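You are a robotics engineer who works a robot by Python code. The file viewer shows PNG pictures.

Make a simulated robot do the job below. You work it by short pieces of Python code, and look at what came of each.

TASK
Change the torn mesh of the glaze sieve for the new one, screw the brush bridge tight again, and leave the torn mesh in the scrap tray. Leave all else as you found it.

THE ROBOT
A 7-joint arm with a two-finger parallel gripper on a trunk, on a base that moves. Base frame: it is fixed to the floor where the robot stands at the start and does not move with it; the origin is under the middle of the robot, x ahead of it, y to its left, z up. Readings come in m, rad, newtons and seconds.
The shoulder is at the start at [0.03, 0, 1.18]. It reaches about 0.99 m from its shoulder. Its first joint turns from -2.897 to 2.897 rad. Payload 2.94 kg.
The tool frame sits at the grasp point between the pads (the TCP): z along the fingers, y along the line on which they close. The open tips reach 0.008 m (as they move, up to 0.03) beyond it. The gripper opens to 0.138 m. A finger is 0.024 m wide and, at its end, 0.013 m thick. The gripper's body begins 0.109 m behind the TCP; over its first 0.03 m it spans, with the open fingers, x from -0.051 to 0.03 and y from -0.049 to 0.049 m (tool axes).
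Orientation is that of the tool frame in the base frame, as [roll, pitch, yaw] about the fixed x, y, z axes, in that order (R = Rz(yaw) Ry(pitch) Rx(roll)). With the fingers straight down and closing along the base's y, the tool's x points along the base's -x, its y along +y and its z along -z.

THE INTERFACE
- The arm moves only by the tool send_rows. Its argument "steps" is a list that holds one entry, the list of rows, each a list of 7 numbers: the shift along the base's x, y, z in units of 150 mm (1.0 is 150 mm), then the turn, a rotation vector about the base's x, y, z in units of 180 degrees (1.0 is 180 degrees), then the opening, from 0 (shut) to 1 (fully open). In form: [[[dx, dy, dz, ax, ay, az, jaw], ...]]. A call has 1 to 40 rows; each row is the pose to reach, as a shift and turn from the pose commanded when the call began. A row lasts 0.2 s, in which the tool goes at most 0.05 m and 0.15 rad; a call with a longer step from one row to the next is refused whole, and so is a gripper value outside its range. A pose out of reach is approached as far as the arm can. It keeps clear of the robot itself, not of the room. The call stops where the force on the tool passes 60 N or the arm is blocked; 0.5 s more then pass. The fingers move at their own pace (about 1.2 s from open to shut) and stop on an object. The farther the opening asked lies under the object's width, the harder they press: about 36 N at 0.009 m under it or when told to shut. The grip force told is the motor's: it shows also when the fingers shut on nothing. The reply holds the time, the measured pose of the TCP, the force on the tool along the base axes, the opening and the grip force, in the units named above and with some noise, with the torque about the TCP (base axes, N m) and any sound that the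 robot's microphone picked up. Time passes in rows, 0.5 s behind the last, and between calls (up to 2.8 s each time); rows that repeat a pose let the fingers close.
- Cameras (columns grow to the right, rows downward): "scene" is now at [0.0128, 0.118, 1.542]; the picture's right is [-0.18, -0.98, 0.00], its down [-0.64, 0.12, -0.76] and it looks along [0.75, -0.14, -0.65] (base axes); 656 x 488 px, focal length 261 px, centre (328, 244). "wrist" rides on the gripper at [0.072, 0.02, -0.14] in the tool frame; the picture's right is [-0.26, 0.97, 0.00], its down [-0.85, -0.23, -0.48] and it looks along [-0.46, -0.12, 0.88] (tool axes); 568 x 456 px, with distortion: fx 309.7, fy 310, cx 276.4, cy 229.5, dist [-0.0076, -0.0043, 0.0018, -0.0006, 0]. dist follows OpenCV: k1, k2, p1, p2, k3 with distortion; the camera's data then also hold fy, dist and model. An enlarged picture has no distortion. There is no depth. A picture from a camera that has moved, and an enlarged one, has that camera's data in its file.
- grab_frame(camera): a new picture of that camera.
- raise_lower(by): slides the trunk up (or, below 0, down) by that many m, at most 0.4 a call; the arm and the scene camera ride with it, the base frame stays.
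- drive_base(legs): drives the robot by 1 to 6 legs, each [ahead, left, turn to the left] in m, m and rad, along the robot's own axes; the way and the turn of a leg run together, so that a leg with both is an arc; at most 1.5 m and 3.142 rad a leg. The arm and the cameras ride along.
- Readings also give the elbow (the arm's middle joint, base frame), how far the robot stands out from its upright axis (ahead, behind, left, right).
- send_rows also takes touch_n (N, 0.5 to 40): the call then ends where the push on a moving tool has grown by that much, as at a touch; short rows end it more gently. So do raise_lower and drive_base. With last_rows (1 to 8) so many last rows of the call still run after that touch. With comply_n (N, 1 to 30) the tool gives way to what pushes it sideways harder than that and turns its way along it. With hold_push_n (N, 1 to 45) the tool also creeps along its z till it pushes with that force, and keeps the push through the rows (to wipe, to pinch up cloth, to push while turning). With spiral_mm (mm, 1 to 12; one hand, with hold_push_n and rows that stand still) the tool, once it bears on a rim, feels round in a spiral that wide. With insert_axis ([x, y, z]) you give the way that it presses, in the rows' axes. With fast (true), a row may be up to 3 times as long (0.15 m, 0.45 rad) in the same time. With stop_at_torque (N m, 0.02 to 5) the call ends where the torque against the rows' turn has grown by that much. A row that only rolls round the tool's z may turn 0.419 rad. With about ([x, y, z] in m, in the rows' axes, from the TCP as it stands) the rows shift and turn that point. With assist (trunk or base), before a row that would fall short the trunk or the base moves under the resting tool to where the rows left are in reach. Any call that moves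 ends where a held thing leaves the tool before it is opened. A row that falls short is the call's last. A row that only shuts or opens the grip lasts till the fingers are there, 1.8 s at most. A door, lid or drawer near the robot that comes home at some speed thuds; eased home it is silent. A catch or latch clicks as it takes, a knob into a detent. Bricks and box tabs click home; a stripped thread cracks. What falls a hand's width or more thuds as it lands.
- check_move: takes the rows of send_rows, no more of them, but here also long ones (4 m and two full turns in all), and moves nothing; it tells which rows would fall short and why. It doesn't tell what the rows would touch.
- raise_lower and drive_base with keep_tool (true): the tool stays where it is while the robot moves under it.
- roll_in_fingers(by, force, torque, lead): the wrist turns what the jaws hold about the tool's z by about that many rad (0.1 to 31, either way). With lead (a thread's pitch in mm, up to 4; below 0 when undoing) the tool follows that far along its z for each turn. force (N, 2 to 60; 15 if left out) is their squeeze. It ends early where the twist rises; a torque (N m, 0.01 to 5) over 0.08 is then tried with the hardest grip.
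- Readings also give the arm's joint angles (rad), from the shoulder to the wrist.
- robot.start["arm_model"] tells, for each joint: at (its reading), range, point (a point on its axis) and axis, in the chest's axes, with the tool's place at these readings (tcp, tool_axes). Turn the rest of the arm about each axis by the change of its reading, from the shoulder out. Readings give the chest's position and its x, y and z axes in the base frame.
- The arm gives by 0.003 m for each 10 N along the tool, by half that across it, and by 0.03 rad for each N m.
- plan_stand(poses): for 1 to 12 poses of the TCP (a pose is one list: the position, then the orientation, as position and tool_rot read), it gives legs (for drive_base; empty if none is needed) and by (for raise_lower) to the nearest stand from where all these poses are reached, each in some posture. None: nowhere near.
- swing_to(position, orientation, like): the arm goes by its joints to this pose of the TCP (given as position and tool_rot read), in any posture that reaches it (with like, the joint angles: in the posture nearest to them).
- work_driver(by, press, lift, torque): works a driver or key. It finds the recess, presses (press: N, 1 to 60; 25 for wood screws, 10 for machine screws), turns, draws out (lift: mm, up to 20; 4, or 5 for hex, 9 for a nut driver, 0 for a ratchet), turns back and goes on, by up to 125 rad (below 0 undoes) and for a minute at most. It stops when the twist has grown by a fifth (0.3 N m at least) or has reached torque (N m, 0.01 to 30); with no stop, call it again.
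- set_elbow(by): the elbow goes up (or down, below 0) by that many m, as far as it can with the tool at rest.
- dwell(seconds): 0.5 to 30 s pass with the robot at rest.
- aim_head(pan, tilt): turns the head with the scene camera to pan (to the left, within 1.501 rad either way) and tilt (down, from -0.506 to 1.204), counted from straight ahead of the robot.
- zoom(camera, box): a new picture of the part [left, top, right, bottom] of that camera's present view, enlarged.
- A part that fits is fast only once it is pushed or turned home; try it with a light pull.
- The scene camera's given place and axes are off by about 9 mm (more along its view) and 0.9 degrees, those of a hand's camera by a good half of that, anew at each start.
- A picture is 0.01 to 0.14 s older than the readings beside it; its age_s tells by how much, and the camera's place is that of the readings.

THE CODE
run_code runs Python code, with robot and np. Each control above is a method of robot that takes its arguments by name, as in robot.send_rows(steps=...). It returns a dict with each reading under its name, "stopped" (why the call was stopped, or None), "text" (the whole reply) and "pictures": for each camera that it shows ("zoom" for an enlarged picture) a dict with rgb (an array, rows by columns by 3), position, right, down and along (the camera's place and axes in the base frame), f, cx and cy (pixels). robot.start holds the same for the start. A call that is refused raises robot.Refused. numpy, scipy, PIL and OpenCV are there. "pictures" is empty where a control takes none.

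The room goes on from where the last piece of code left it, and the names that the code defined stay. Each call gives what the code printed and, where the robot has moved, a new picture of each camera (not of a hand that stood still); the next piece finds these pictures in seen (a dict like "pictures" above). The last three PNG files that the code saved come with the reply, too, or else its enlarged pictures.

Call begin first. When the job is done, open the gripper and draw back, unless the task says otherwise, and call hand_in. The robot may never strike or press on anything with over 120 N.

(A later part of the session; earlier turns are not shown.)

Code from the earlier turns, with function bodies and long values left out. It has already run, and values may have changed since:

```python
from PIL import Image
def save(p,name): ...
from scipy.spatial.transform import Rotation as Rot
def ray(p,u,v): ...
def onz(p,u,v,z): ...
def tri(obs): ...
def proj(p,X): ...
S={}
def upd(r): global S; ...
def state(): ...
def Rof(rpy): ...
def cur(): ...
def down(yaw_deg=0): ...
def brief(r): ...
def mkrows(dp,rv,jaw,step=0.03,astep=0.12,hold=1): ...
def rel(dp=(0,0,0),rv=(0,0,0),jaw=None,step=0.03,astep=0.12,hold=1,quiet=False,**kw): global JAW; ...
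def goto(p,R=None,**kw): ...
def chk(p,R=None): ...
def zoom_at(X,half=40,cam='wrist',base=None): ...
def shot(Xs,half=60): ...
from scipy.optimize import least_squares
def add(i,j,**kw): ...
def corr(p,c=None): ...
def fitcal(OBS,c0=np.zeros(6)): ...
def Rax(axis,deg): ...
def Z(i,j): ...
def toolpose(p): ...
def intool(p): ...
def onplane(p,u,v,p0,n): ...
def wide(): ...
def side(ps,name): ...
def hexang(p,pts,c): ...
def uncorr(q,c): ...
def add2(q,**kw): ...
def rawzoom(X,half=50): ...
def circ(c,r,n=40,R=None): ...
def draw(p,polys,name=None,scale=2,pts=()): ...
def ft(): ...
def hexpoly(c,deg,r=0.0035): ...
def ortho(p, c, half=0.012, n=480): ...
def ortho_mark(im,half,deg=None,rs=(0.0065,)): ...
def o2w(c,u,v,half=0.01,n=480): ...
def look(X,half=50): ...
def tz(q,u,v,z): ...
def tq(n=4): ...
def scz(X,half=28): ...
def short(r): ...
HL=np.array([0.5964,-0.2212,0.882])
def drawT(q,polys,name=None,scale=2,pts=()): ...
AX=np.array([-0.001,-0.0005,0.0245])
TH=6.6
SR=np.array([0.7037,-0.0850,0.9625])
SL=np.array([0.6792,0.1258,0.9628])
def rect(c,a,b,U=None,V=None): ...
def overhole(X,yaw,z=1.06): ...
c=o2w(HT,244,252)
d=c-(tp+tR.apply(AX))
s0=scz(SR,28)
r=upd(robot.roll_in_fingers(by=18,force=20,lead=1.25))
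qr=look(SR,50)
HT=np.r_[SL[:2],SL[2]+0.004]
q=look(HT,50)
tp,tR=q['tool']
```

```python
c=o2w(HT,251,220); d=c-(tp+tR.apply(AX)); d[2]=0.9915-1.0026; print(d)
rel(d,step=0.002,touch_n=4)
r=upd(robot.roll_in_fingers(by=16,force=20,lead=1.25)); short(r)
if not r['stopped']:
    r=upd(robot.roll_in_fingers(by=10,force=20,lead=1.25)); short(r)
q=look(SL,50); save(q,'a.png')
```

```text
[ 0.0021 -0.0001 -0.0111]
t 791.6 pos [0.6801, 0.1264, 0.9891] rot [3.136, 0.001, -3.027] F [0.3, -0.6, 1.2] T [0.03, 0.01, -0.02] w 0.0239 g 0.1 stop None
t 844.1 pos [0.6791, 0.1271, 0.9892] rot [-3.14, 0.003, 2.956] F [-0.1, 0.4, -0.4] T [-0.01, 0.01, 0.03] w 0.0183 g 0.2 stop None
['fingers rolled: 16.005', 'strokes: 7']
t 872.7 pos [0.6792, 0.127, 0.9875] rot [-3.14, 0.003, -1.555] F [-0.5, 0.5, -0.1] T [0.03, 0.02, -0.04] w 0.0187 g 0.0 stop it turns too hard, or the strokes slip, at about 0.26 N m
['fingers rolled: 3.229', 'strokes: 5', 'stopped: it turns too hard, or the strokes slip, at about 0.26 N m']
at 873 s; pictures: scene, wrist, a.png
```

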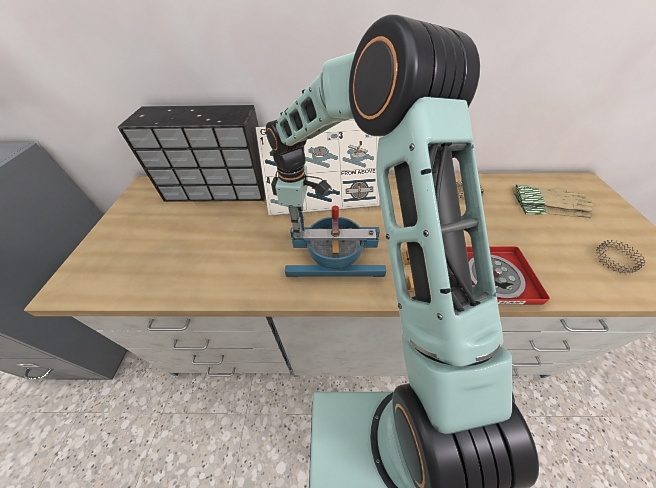

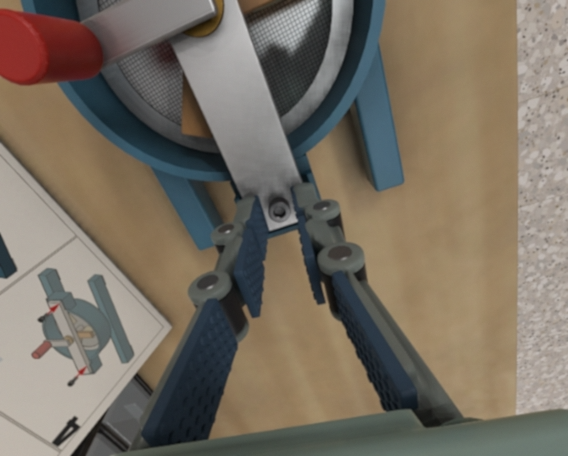

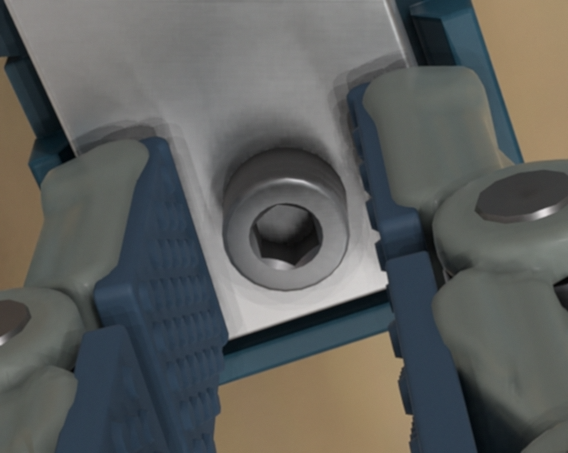

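```python
JAW=0.17
rel([0,0,0.012],step=0.005)
goto(np.array(S['position']),down(TH)); state()
ql=look(SL,50)
rel([0,0,0.08],step=0.02)
goto([0.62,0.0,1.08],down(TH+45))
KA=7.2; UK=np.array([np.cos(np.radians(KA)),np.sin(np.radians(KA)),0]); VK=np.array([-UK[1],UK[0],0])
KC=np.array([0.6911,-0.2947,0.8778]); KG=KC+0.048*VK
R1=Rax(VK,-30)*down(KA+90); z1_=R1.apply([0,0,1])
R2=Rax([0,0,1],-90)*Rax(VK,90)*R1
goto([KG[0]-0.02,KG[1],1.02],down(KA+90),jaw=0.4)
goto([KG[0]-0.0,KG[1],0.96],down(KA+90)); state()
K1=look(KG-0.01*VK,110)
print(chk(KG-0.022*z1_,R1))
def keypoly(C,a,b,ll=0.0922,ls=0.0337): return np.array([C+ll*a,C,C+ls*b])
draw(K1,[keypoly(KC,VK,UK)],'a.png')
Image.fromarray(ortho_mark(ortho(ql,SL,0.01),0.01,7)).save('b.png')
```

```text
t 873.7 pos [0.6791, 0.1267, 0.9993] rot [-3.14, 0.003, -1.555] F [-0.3, 0.2, -0.1] T [0.02, 0.0, 0.0] w 0.0236 g 0.2 stop None
t 876.6 pos [0.6805, 0.1268, 0.9993] rot [3.137, -0.001, -3.031] F [-0.3, -0.2, 0.7] T [0.01, -0.04, 0.0] w 0.0236 g 0.0 stop None
t 878.4 pos [0.6795, 0.1255, 1.0791] rot [3.137, 0.002, -3.026] F [-0.4, -0.1, -0.9] T [-0.02, 0.0, 0.0] w 0.0236 g 0.1 stop None
t 880.3 pos [0.6199, 0.0009, 1.0803] rot [-3.138, -0.003, -2.237] F [0.0, 1.1, -0.2] T [-0.03, 0.02, 0.02] w 0.0236 g 0.1 stop None
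t 882.7 pos [0.6647, -0.2482, 1.0209] rot [-3.136, 0.007, -1.448] F [0.5, -0.6, 0.8] T [0.01, -0.03, 0.02] w 0.0554 g 0.0 stop None
t 883.8 pos [0.6846, -0.2473, 0.9598] rot [3.138, -0.004, -1.447] F [-0.4, -0.5, 0.2] T [0.02, -0.01, 0.0] w 0.0554 g 0.0 stop None
every row is in reach
at 884 s; pictures: scene, wrist, a.png, b.png
```

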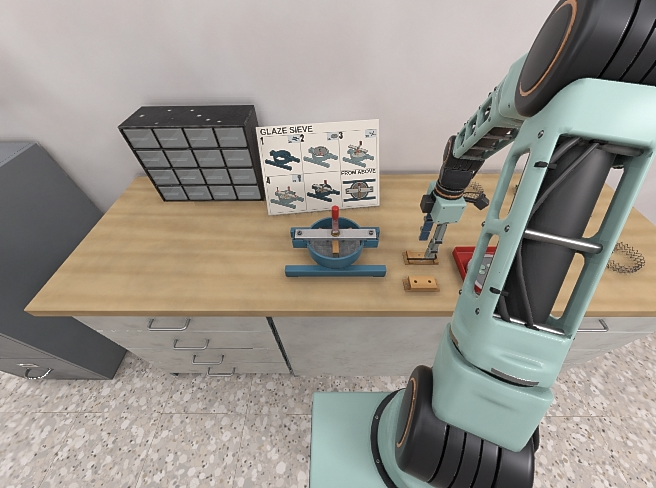

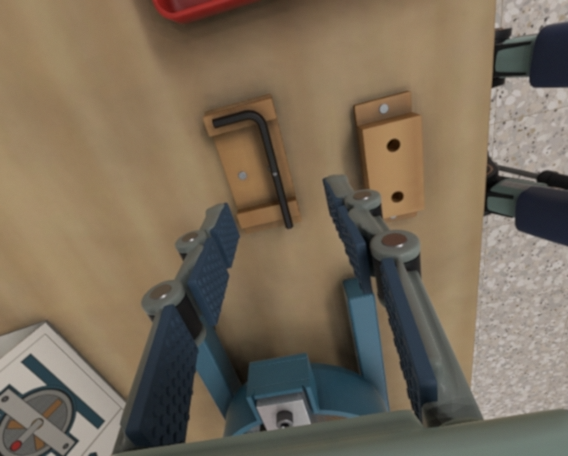

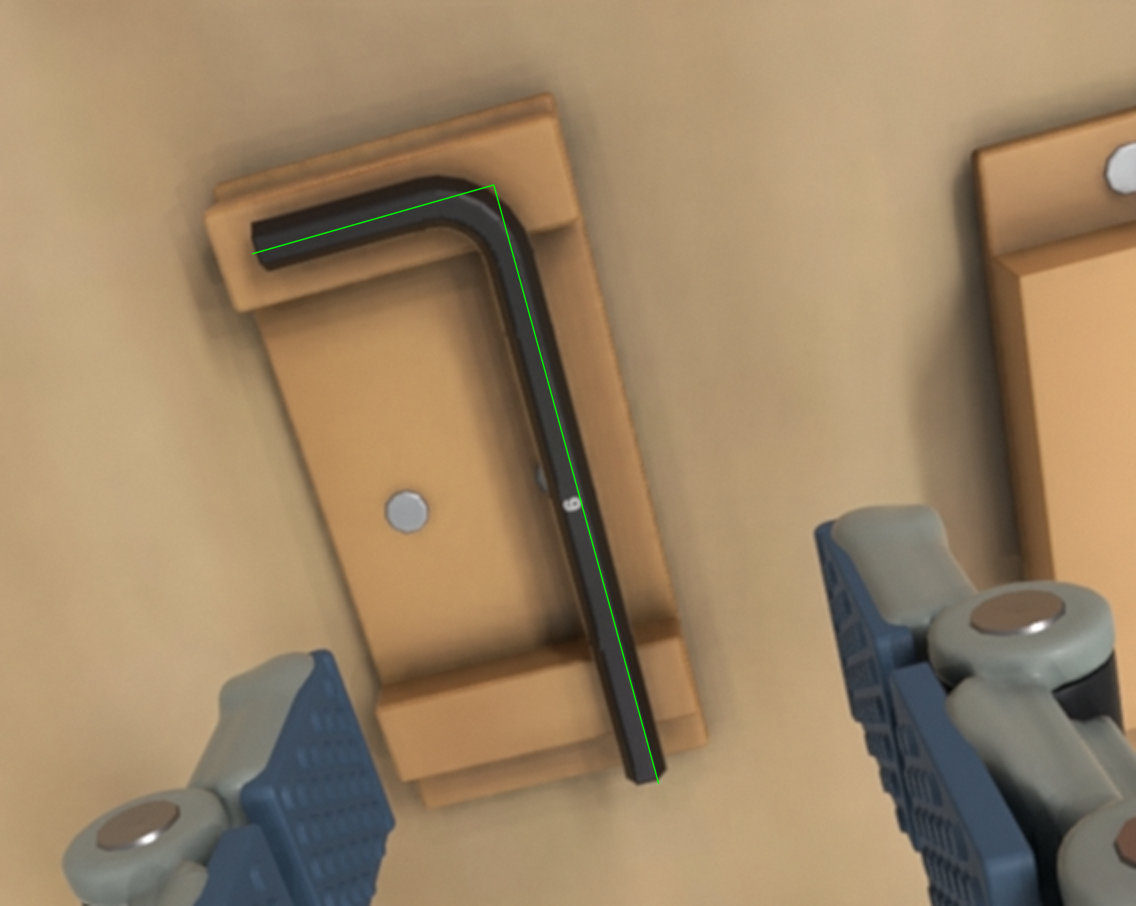

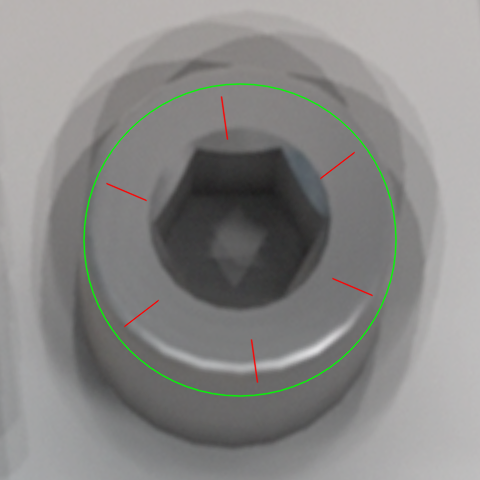

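```python
a=onz(K1,645/2,776/2,0.8778); b=onz(K1,510/2,260/2,0.8778); print(a,b,np.degrees(np.arctan2(-(a-b)[0],(a-b)[1])))
KA=6.7; UK=np.array([np.cos(np.radians(KA)),np.sin(np.radians(KA)),0]); VK=np.array([-UK[1],UK[0],0])
KC=np.array([0.6915,-0.2952,0.8778]); KG=KC+0.048*VK
R1=Rax(VK,-30)*down(KA+90); z1_=R1.apply([0,0,1])
R2=Rax([0,0,1],-90)*Rax(VK,90)*R1
goto(KG-0.07*z1_,R1,jaw=0.115)
goto(KG-0.038*z1_,R1,step=0.01); state()
q=look(KG-0.015*VK,85); tp,tR=q['tool']; print(tp,S['position'],S['width'],tR.inv().apply(KG-tp))
draw(q,[keypoly(KC,VK,UK)],'a.png',pts=[KG+0.003*np.array([0,0,1])-0.003*VK]); save(scz(KG,28),'b.png')
```

```text
[ 0.6814 -0.2047  0.8778] [ 0.6904 -0.2849  0.8778] 6.372396788844207
t 885.7 pos [0.6524, -0.2491, 0.9368] rot [-2.624, 0.001, -1.451] F [0.0, -1.3, 0.4] T [-0.01, 0.03, 0.0] w 0.0157 g 0.0 stop None
t 886.7 pos [0.6668, -0.249, 0.9111] rot [-2.614, 0.001, -1.461] F [0.2, 0.8, -0.1] T [-0.02, 0.03, 0.01] w 0.0157 g 0.0 stop None
[ 0.6664 -0.2501  0.9116] [0.6666, -0.249, 0.9113] 0.0157 [-0.0003  0.0001  0.0391]
at 887 s; pictures: scene, wrist, a.png, b.png
```

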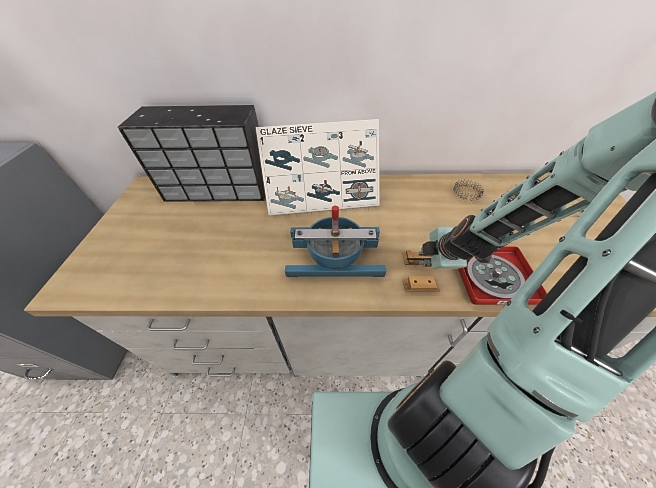

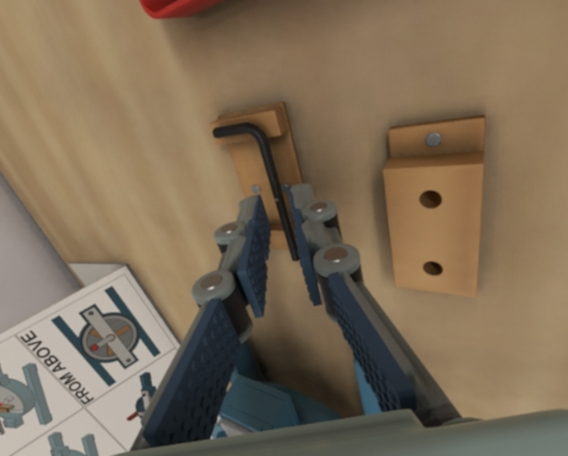

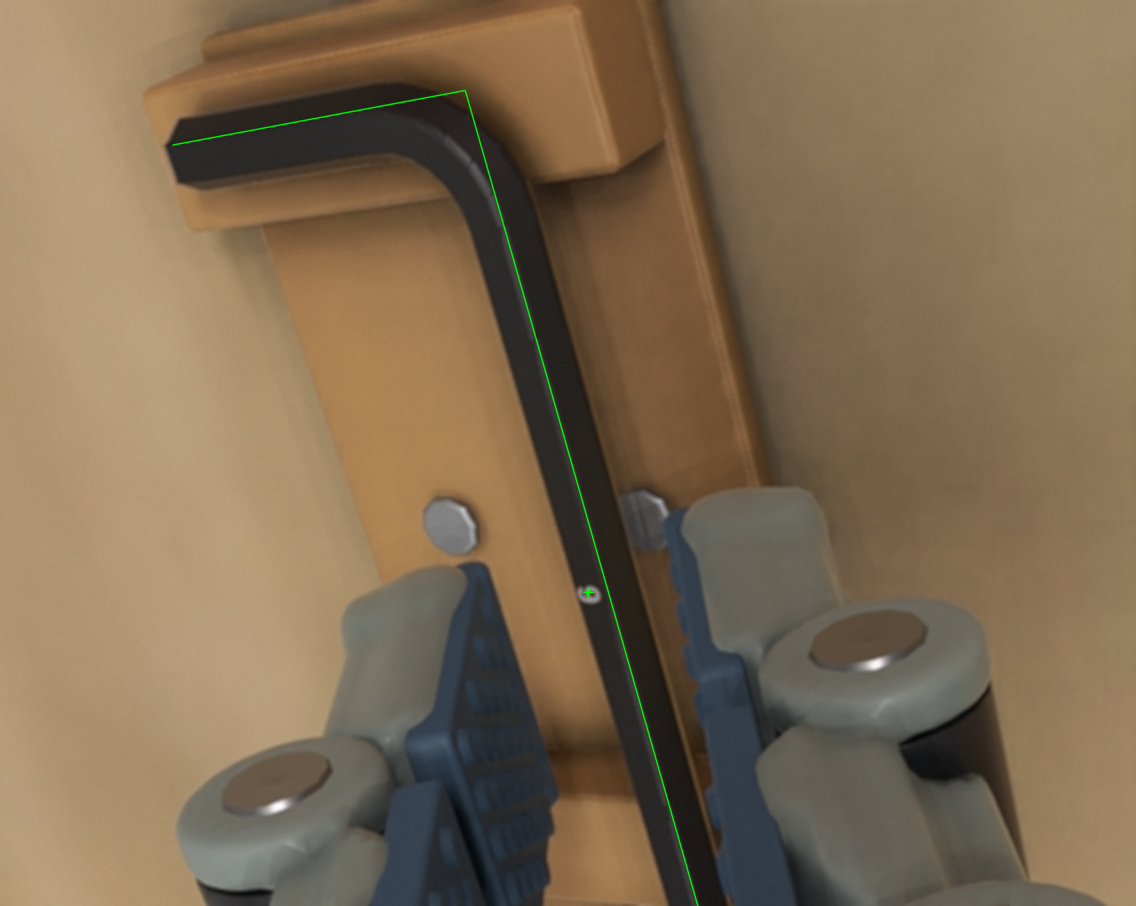

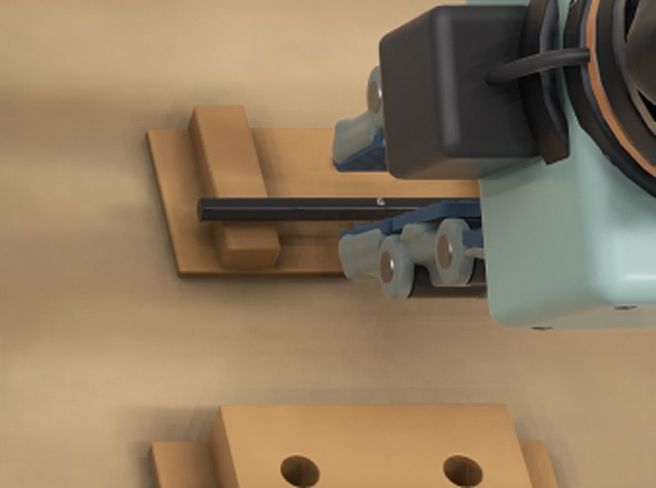

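```python
rel(0.0165*z1_,step=0.001,hold=1,touch_n=3)
qa=look(KG-0.015*VK,85)
rel(jaw=0.0,hold=2); print(tq(2))
KPICK=cur()
qb=look(KG-0.015*VK,85); print(qb['tool'][0], qb['tool'][1].inv().apply(KG-qb['tool'][0]))
rel([0,0,0.02],step=0.003); state()
qc=look(KG-0.015*VK+[0,0,0.02],85)
side([qa,qb],'a.png'); save(qc,'b.png')
```

```text
t 891.0 pos [0.6748, -0.2502, 0.8986] rot [-2.614, 0.001, -1.461] F [0.4, -0.2, 0.3] T [0.0, 0.0, 0.03] w 0.0157 g 0.0 stop None
t 892.2 pos [0.6747, -0.2502, 0.8981] rot [-2.614, 0.001, -1.461] F [0.2, 0.2, 0.1] T [0.0, -0.01, 0.02] w 0.0062 g 35.7 stop None
(array([ 0.1, -0.3, -0.1]), array([ 0.005,  0.005, -0.005]))
[ 0.6742 -0.2502  0.8976] [-0.0013 -0.0004  0.0232]
t 894.9 pos [0.6741, -0.2503, 0.9168] rot [-2.616, 0.002, -1.462] F [-0.2, -0.5, -0.3] T [-0.04, 0.02, 0.0] w 0.0062 g 35.2 stop None
at 895 s; pictures: scene, wrist, a.png, b.png
```

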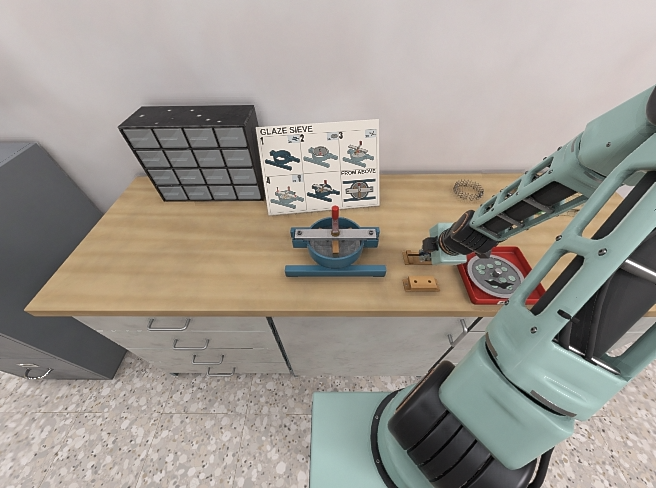

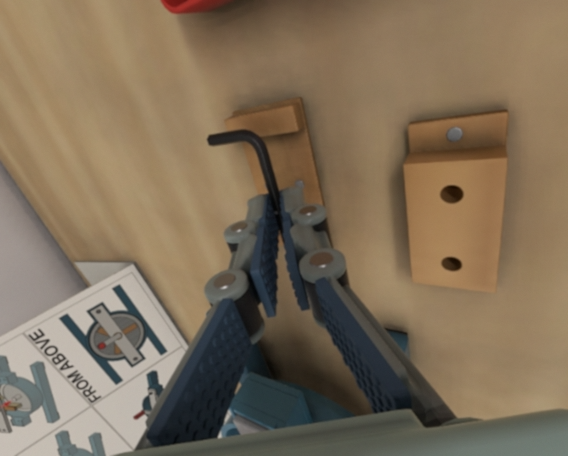

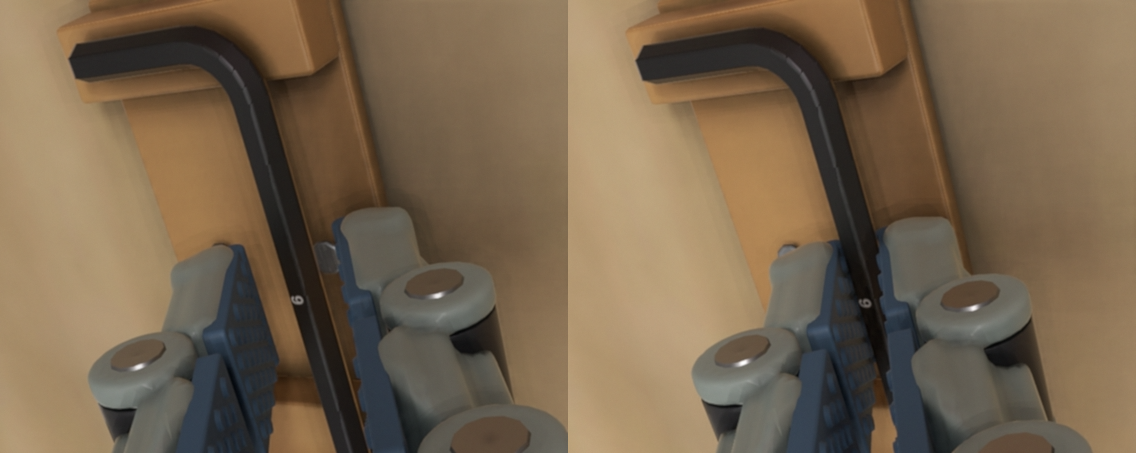

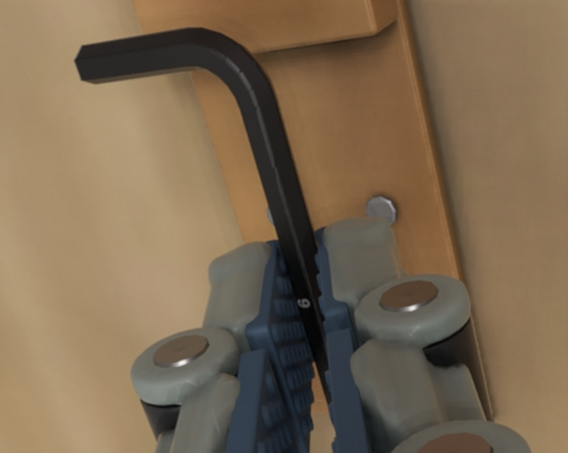

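```python
tp,tR=qb['tool']
CT=tR.inv().apply(KC-tp); ST=CT+0.0337*tR.inv().apply(UK); LT=CT+0.0922*tR.inv().apply(VK); print(CT,ST,LT)
print(proj(qc['t'],ST),proj(qc['t'],CT))
rel([0,0,0.08],step=0.02)
goto([0.63,-0.25,1.0],down(KA))
P2=HL-R2.apply(ST); print(P2,R2.as_matrix())
print(chk(P2+[0,0,0.06],R2)); print(chk(P2+[0,0,-0.017],R2))
```

```text
[ 0.0467 -0.0006  0.0232] [ 0.0466 -0.0298  0.0401] [-0.0455 -0.0001  0.0231]
[78.0315 59.8883] [235.5375  33.0565]
t 896.8 pos [0.6748, -0.2504, 0.9971] rot [-2.615, 0.0, -1.451] F [0.2, -0.2, -0.3] T [0.0, 0.01, 0.02] w 0.0062 g 35.1 stop None
t 900.3 pos [0.6303, -0.2488, 1.0011] rot [-3.138, -0.004, -3.026] F [-0.2, -0.5, -0.5] T [0.0, 0.01, 0.02] w 0.0062 g 35.2 stop None
[ 0.645  -0.2355  0.9278] [[-0.9932 -0.0583 -0.101 ]
 [-0.1167  0.4966  0.8601]
 [-0.      0.866  -0.5   ]]
every row is in reach
every row is in reach
at 900 s; pictures: scene, wrist
```

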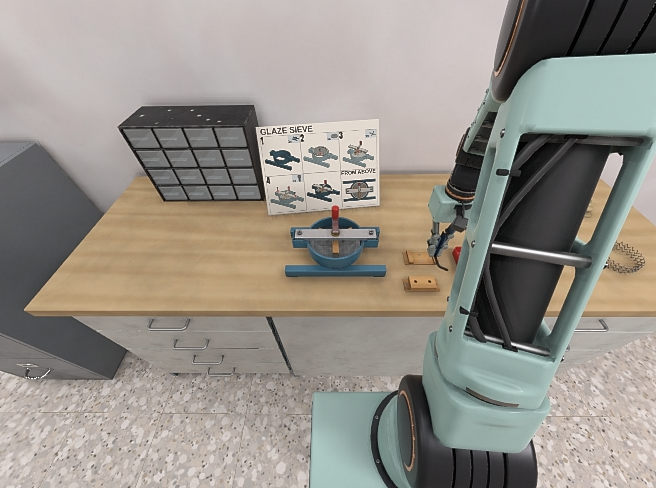

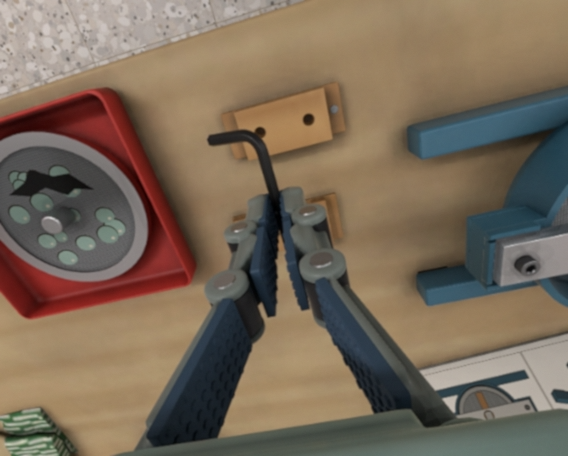

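```python
goto(P2+[0,0,0.06],R2)
goto(P2+[0,0,0.010],R2,step=0.01); state()
q=look(HL+[0,0,0.012],70); tp,tR=q['tool']; print(tp,S['position'],S['joint angles'],S['elbow'])
sw=tp+tR.apply(ST); print(sw-HL)
draw(q,[np.array([tp+tR.apply(x) for x in (LT,CT,ST)]),circ(HL,0.0047),circ(np.r_[sw[:2],HL[2]],0.0035),circ(sw,0.0035)],'a.png'); save(scz(HL,28),'b.png')
```

```text
t 902.6 pos [0.6455, -0.2369, 0.9872] rot [2.088, -0.002, -3.022] F [0.0, -0.5, -0.3] T [0.0, 0.02, 0.0] w 0.0062 g 35.4 stop None
t 904.2 pos [0.6448, -0.235, 0.9364] rot [2.097, -0.003, -3.03] F [0.3, -0.8, -0.8] T [0.01, 0.04, -0.01] w 0.0062 g 34.7 stop None
[ 0.644  -0.2345  0.9386] [0.6448, -0.2352, 0.9365] [0.686, 1.009, -0.038, 1.494, 0.744, 1.517, -1.112] [0.4764, -0.3322, 1.3356]
[-0.0011  0.0011  0.0109]
at 905 s; pictures: scene, wrist, a.png, b.png
```

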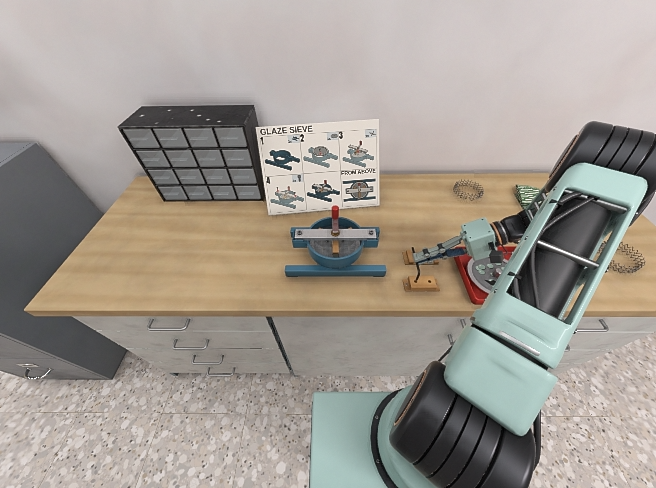

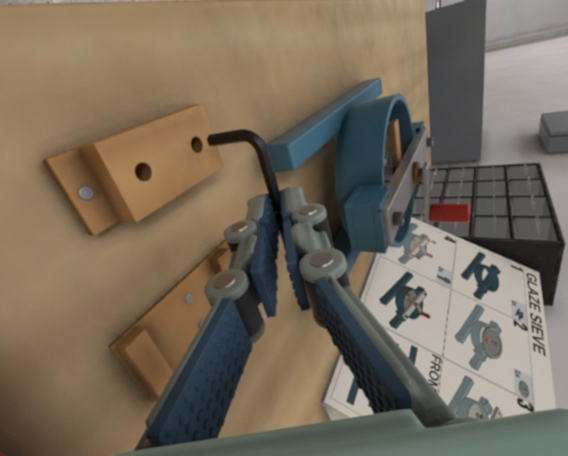

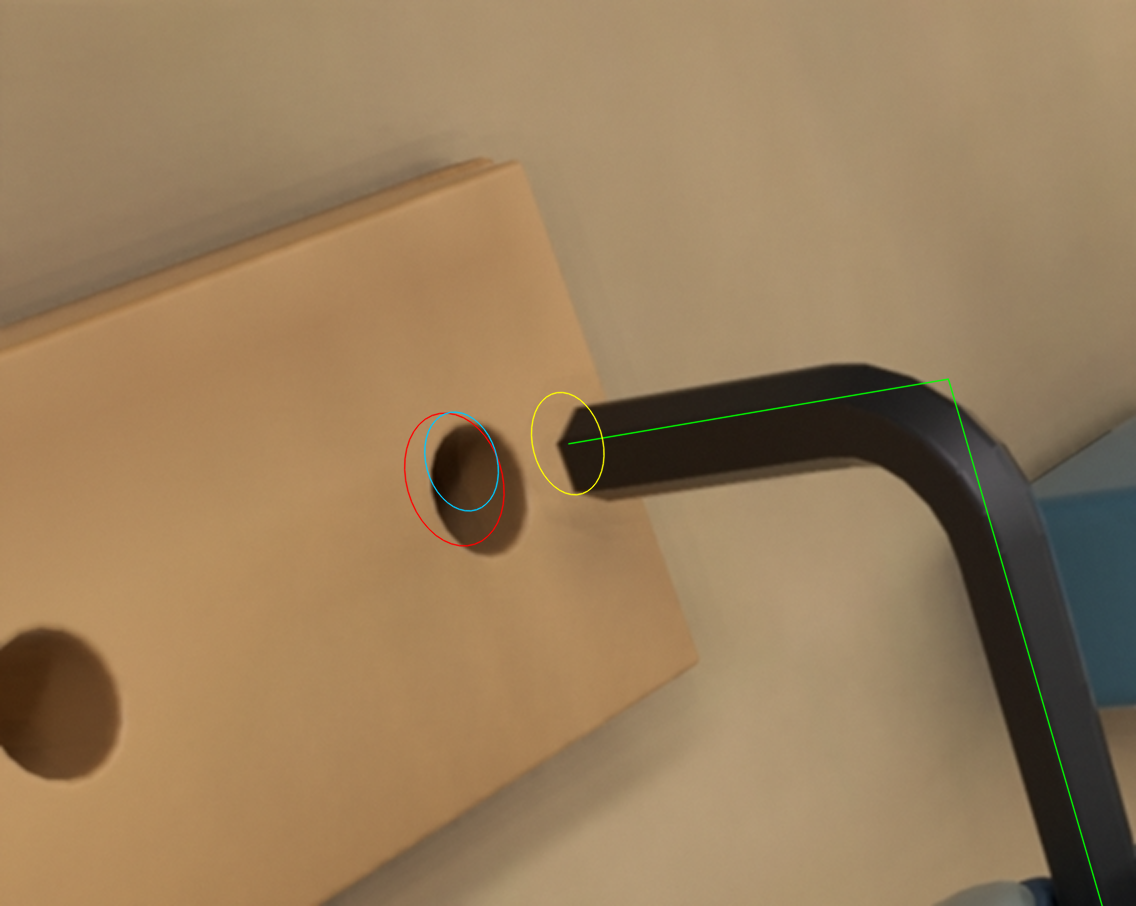

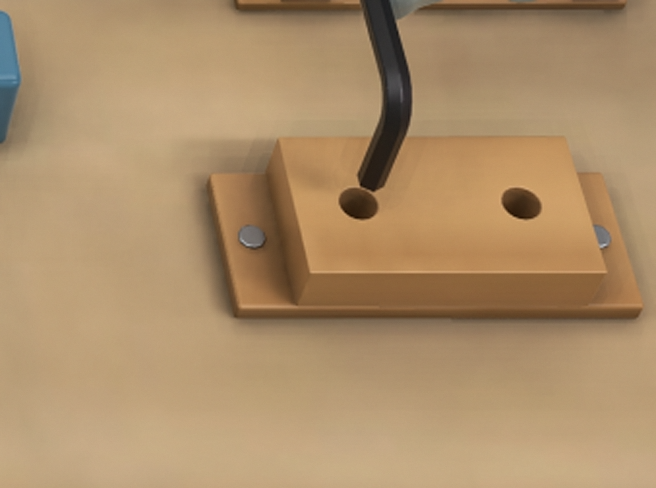

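```python
def offs(X,views):
    # views: (pic, uv_target, uv_thing): thing - target
    A=[];b=[]
    for p,t,k in views:
        J=np.array([(proj(p,X+1e-3*e)-proj(p,X-1e-3*e))/2e-3 for e in np.eye(3)]).T
        A.append(J);b+=list(np.array(k,float)-np.array(t,float))
    A=np.vstack(A);d,res,_,_=np.linalg.lstsq(A,np.array(b),rcond=None)
    return d,(A@d-b).round(1)
sq=scz(HL,28)
D,e=offs(HL+[0,0,0.005],[(q,(478/2,489/2),(592/2,454/2)),(sq,(358,203),(372,183))]); print(D,e)
rel([-D[0],-D[1],-(D[2]-0.003)],step=0.003); state()
q=look(HL+[0,0,0.008],50); sq=scz(HL,28)
side([q,sq],'a.png')
```

```text
[-0.0013 -0.0001  0.0121] [-1.1 -0.9 -0.7 -2.4]
t 905.8 pos [0.6467, -0.2347, 0.9298] rot [2.097, -0.004, -3.03] F [0.2, -0.2, -0.7] T [-0.01, -0.01, -0.01] w 0.0062 g 35.8 stop None
at 906 s; pictures: scene, wrist, a.png
```

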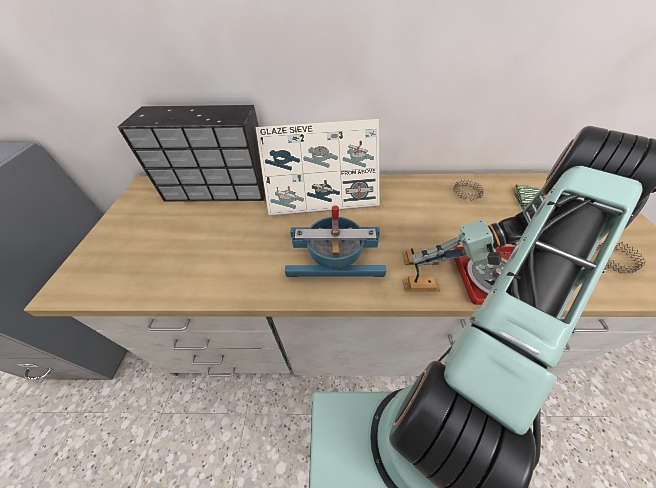

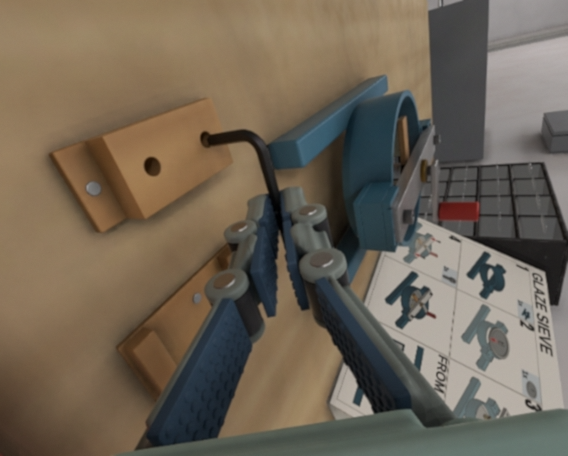

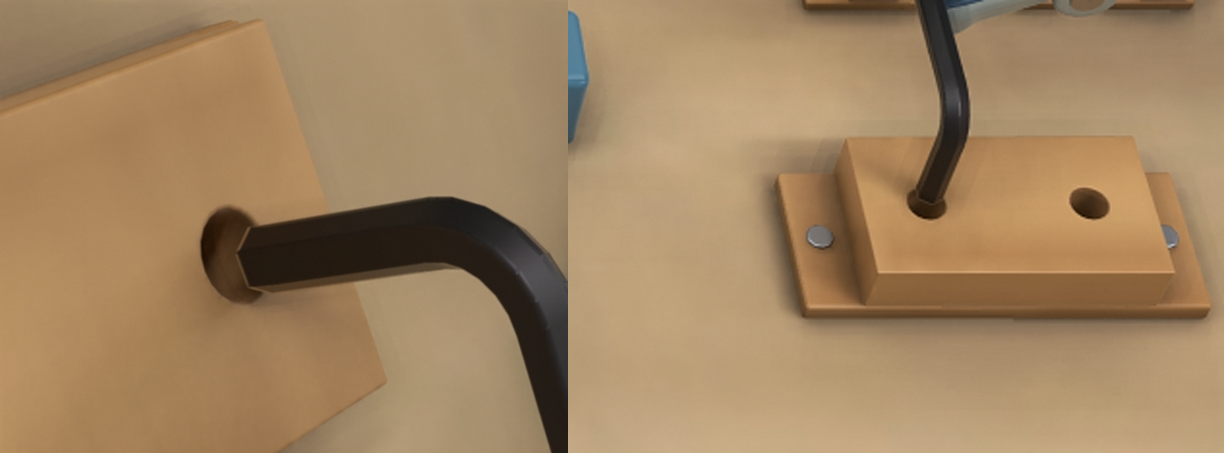

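```python
D,e=offs(HL+[0,0,0.002],[(q,(235,255),(262,258)),(sq,(358,203),(363,195))]); print(D,e)
rel([-D[0],-D[1],0],hold=1)
rel([0,0,-0.022],step=0.001,hold=0,touch_n=2.5); print(tq(2))
q=look(HL+0.02*UK+[0,0,0.008],110); sq=scz(HL+0.03*UK,32); print(q['tool'][0],S['position'])
side([q,sq],'a.png')
```

```text
[ 0.0006 -0.0002  0.0037] [-0.7 -0.6 -0.6 -2.1]
t 906.8 pos [0.645, -0.2347, 0.9293] rot [2.096, -0.003, -3.031] F [0.3, -0.3, 0.1] T [0.0, -0.02, -0.02] w 0.0062 g 35.1 stop None
t 911.7 pos [0.6446, -0.2341, 0.9089] rot [2.096, -0.004, -3.031] F [-0.3, -0.2, 1.2] T [-0.01, 0.04, 0.0] w 0.0062 g 35.6 stop stopped in row 22: the force on the tool changed by as much as was asked; the commanded pose now lies on the row's line, as far along as the tool got
(array([-0.2, -0.6,  0.5]), array([0.005, 0.03 , 0.   ]))
[ 0.6439 -0.2349  0.9094] [0.6447, -0.2341, 0.9089]
at 913 s; pictures: scene, wrist, a.png
```

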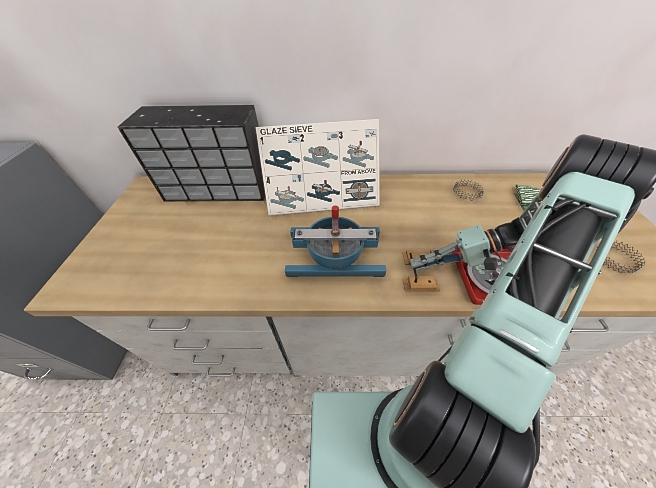

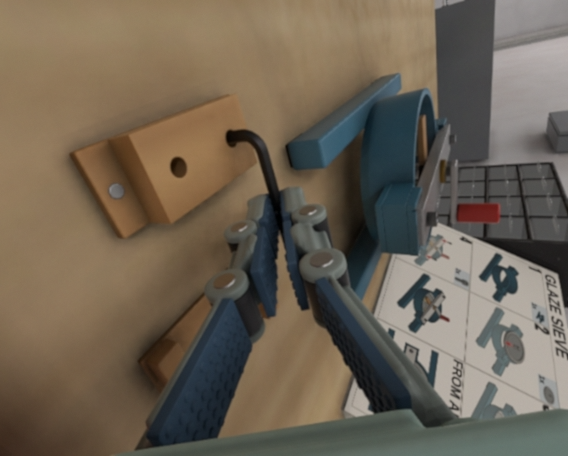

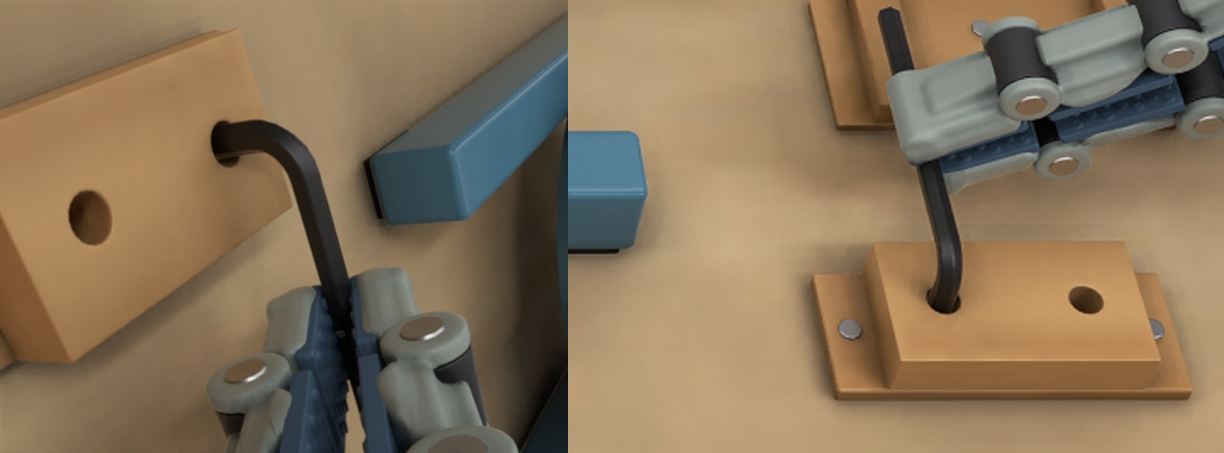

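```python
KSTAND=cur()
for j in (0.07,0.10,0.13,0.16):
    rel(jaw=j,hold=1,quiet=True)
qa=look(HL+0.02*UK+[0,0,0.008],110)
z2_=R2.apply([0,0,1])
rel(-0.03*z2_,step=0.005); state()
K2=look(HL+0.045*UK+[0,0,0.008],130); sK2=scz(HL+0.04*UK,32)
side([qa,K2],'a.png'); save(sK2,'b.png')
```

```text
t 917.2 pos [0.6487, -0.2609, 0.9243] rot [2.096, -0.004, -3.031] F [-0.1, -0.8, -0.2] T [0.0, 0.04, 0.01] w 0.0219 g 0.0 stop None
at 918 s; pictures: scene, wrist, a.png, b.png
```

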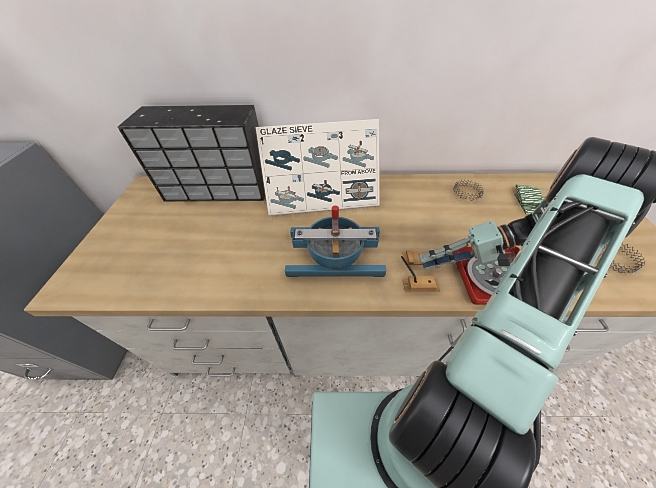

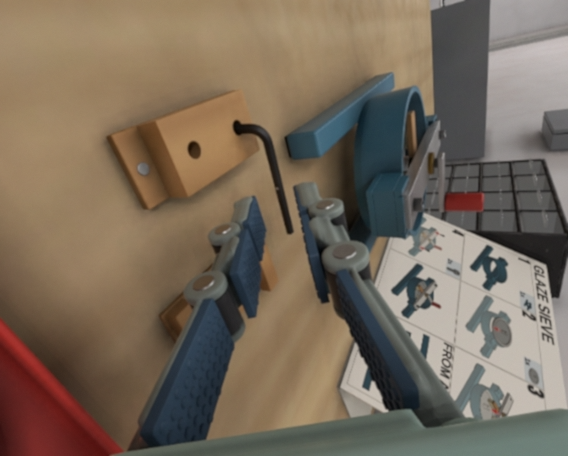

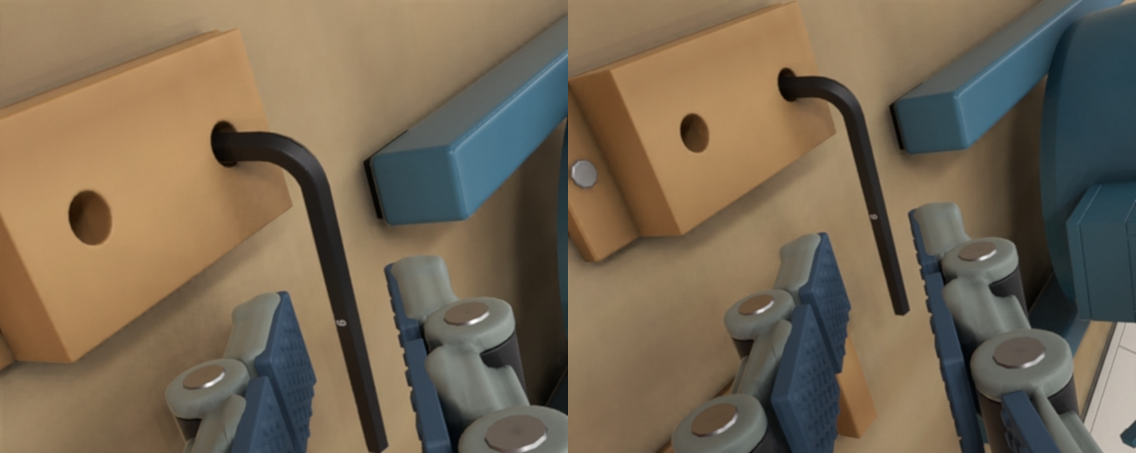

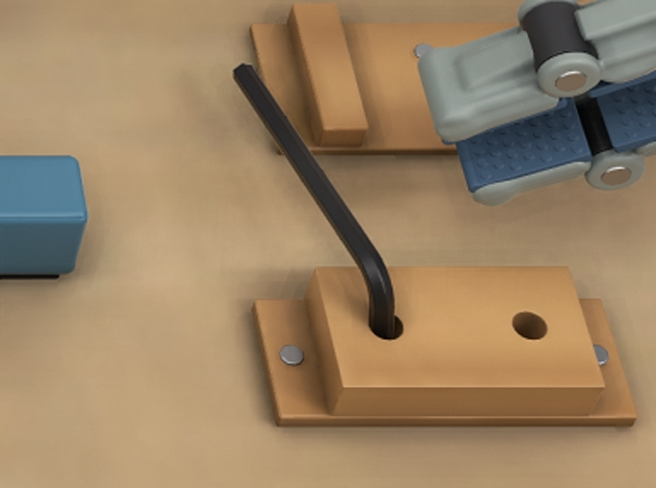

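```python
rel([0,0,0.06])
goto([0.645,-0.21,0.98],down(17),jaw=0.25)
goto([0.645,-0.21,0.945],down(17)); state()
K3=look(HL+0.045*UK+[0,0.01,0.008],95); draw(K3,[],'a.png')
```

```text
t 918.6 pos [0.6458, -0.2604, 0.985] rot [2.099, -0.003, -3.032] F [-0.1, 0.1, -0.2] T [0.02, -0.01, 0.02] w 0.0219 g 0.0 stop None
t 920.9 pos [0.6477, -0.2092, 0.9785] rot [3.137, 0.0, -2.842] F [-0.9, 0.4, -0.3] T [0.02, 0.01, -0.02] w 0.0347 g 0.1 stop None
t 921.8 pos [0.6438, -0.2097, 0.9452] rot [-3.136, 0.0, -2.841] F [0.1, -1.0, 0.1] T [-0.01, -0.01, -0.02] w 0.0347 g 0.0 stop None
at 922 s; pictures: scene, wrist, a.png
```

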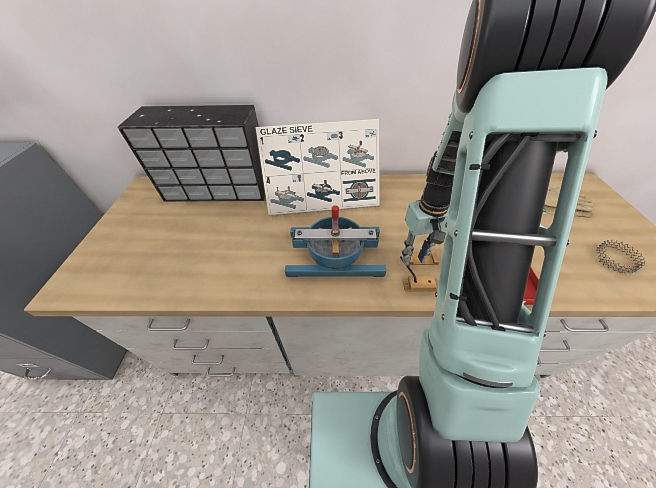

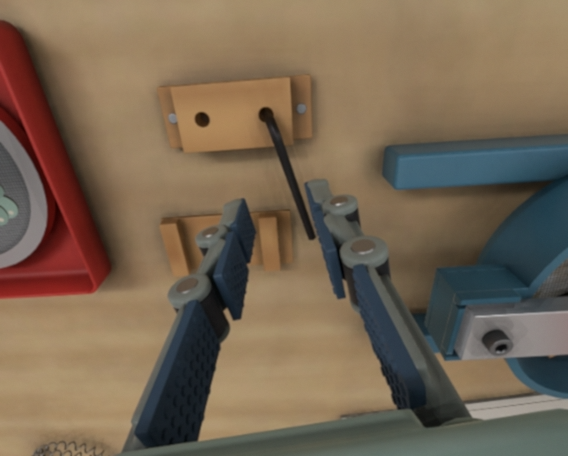

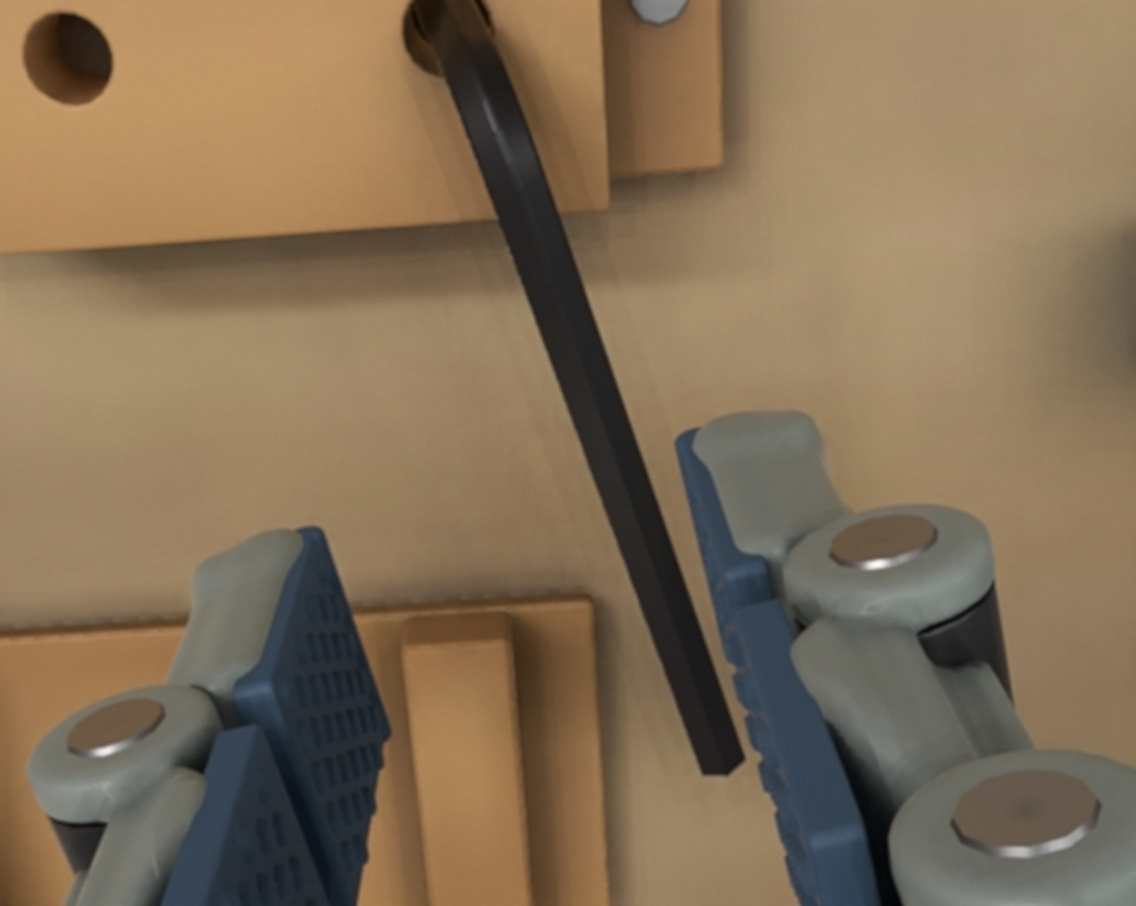

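```python
def keyframe(x):
    R=Rot.from_euler('ZYX',x[3:6]); return x[:3],R.apply([1,0,0]),R.apply([0,0,-1])
def linedist(p,u,v,C,a):
    o,d=ray(p,u,v); n=np.cross(d,a); return (C-o)@n/np.linalg.norm(n)
def ptres(p,u,v,X):
    o,d=ray(p,u,v); r=X-o; return r-(r@d)*d
def fitkey(x0,tips=(),longs=(),shorts=(),stips=(),hole=None):
    def res(x):
        C,a,b=keyframe(x); out=[]
        for p,u,v in tips: out+=list(ptres(p,u,v,C+0.0915*a))
        for p,u,v in stips: out+=list(ptres(p,u,v,C+0.0330*b))
        for p,u,v in longs: out.append(linedist(p,u,v,C,a))
        for p,u,v in shorts: out.append(linedist(p,u,v,C,b))
        if hole is not None:
            out+=list(0.5*((C+0.024*b)[:2]-hole[:2])); out.append(0.3*((C+0.033*b)[2]-0.8645))
        out.append(0.002*x[5])
        return np.array(out)*1000
    s=least_squares(res,x0); print(s.x[:3],np.degrees(s.x[3:]),s.fun.round(1)); return s.x
xk=fitkey([0.598,-0.221,0.897,0.35,0.1,0],tips=[(K3,720/2,760/2),(K2,334,311)],longs=[(K3,530/2,215/2),(K2,289,135)],shorts=[(K2,235,86)],hole=HL)
C,a,b=keyframe(xk)
im1=draw(K3,[keypoly(C,a,b)],scale=1); im2=draw(K2,[keypoly(C,a,b)],scale=1); Image.fromarray(np.hstack([im1,im2])).save('a.png')
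```

```text
[ 0.5996 -0.2169  0.8985] [20.6414 10.5411 -4.6592] [ 0.1 -0.7 -0.1 -0.7  0.4  0.1 -0.2  0.1 -0.7 -0.1  0.5  0.5 -0.2]
at 922 s; pictures: a.png
```

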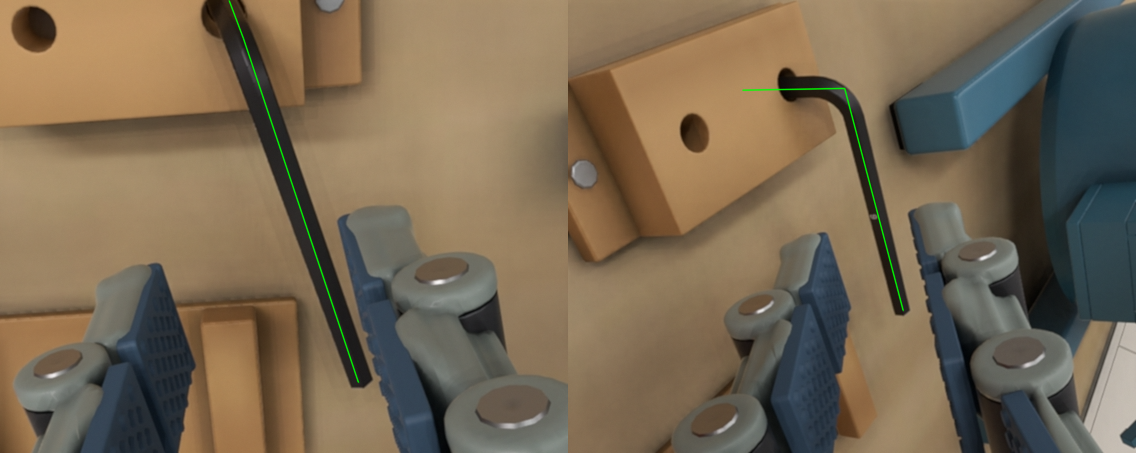

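```python
xk2=xk.copy(); xk2[5]*=0.6
C,a,b=keyframe(xk2)
R3=Rot.from_matrix(np.c_[-a,np.cross(b,-a),b])
G3=C+0.048*a-0.013*b
goto(G3-0.03*b,R3,jaw=0.14); state()
q=look(C+0.03*a,110); tp,tR=q['tool']; print(tR.inv().apply(C+0.048*a-tp),S['position'],tp)
draw(q,[keypoly(C,a,b),np.array([tp+tR.apply([x,-0.0005,0.043]) for x in (0.05,-0.04)])],'a.png')
```

```text
t 923.4 pos [0.6508, -0.1963, 0.9324] rot [-3.095, -0.186, -2.787] F [-0.1, 0.9, -0.2] T [0.0, -0.06, -0.01] w 0.0189 g 0.0 stop None
[ 0.0005 -0.0002  0.0439] [0.6509, -0.1971, 0.9331] [ 0.6511 -0.1952  0.9327]
at 924 s; pictures: scene, wrist, a.png
```

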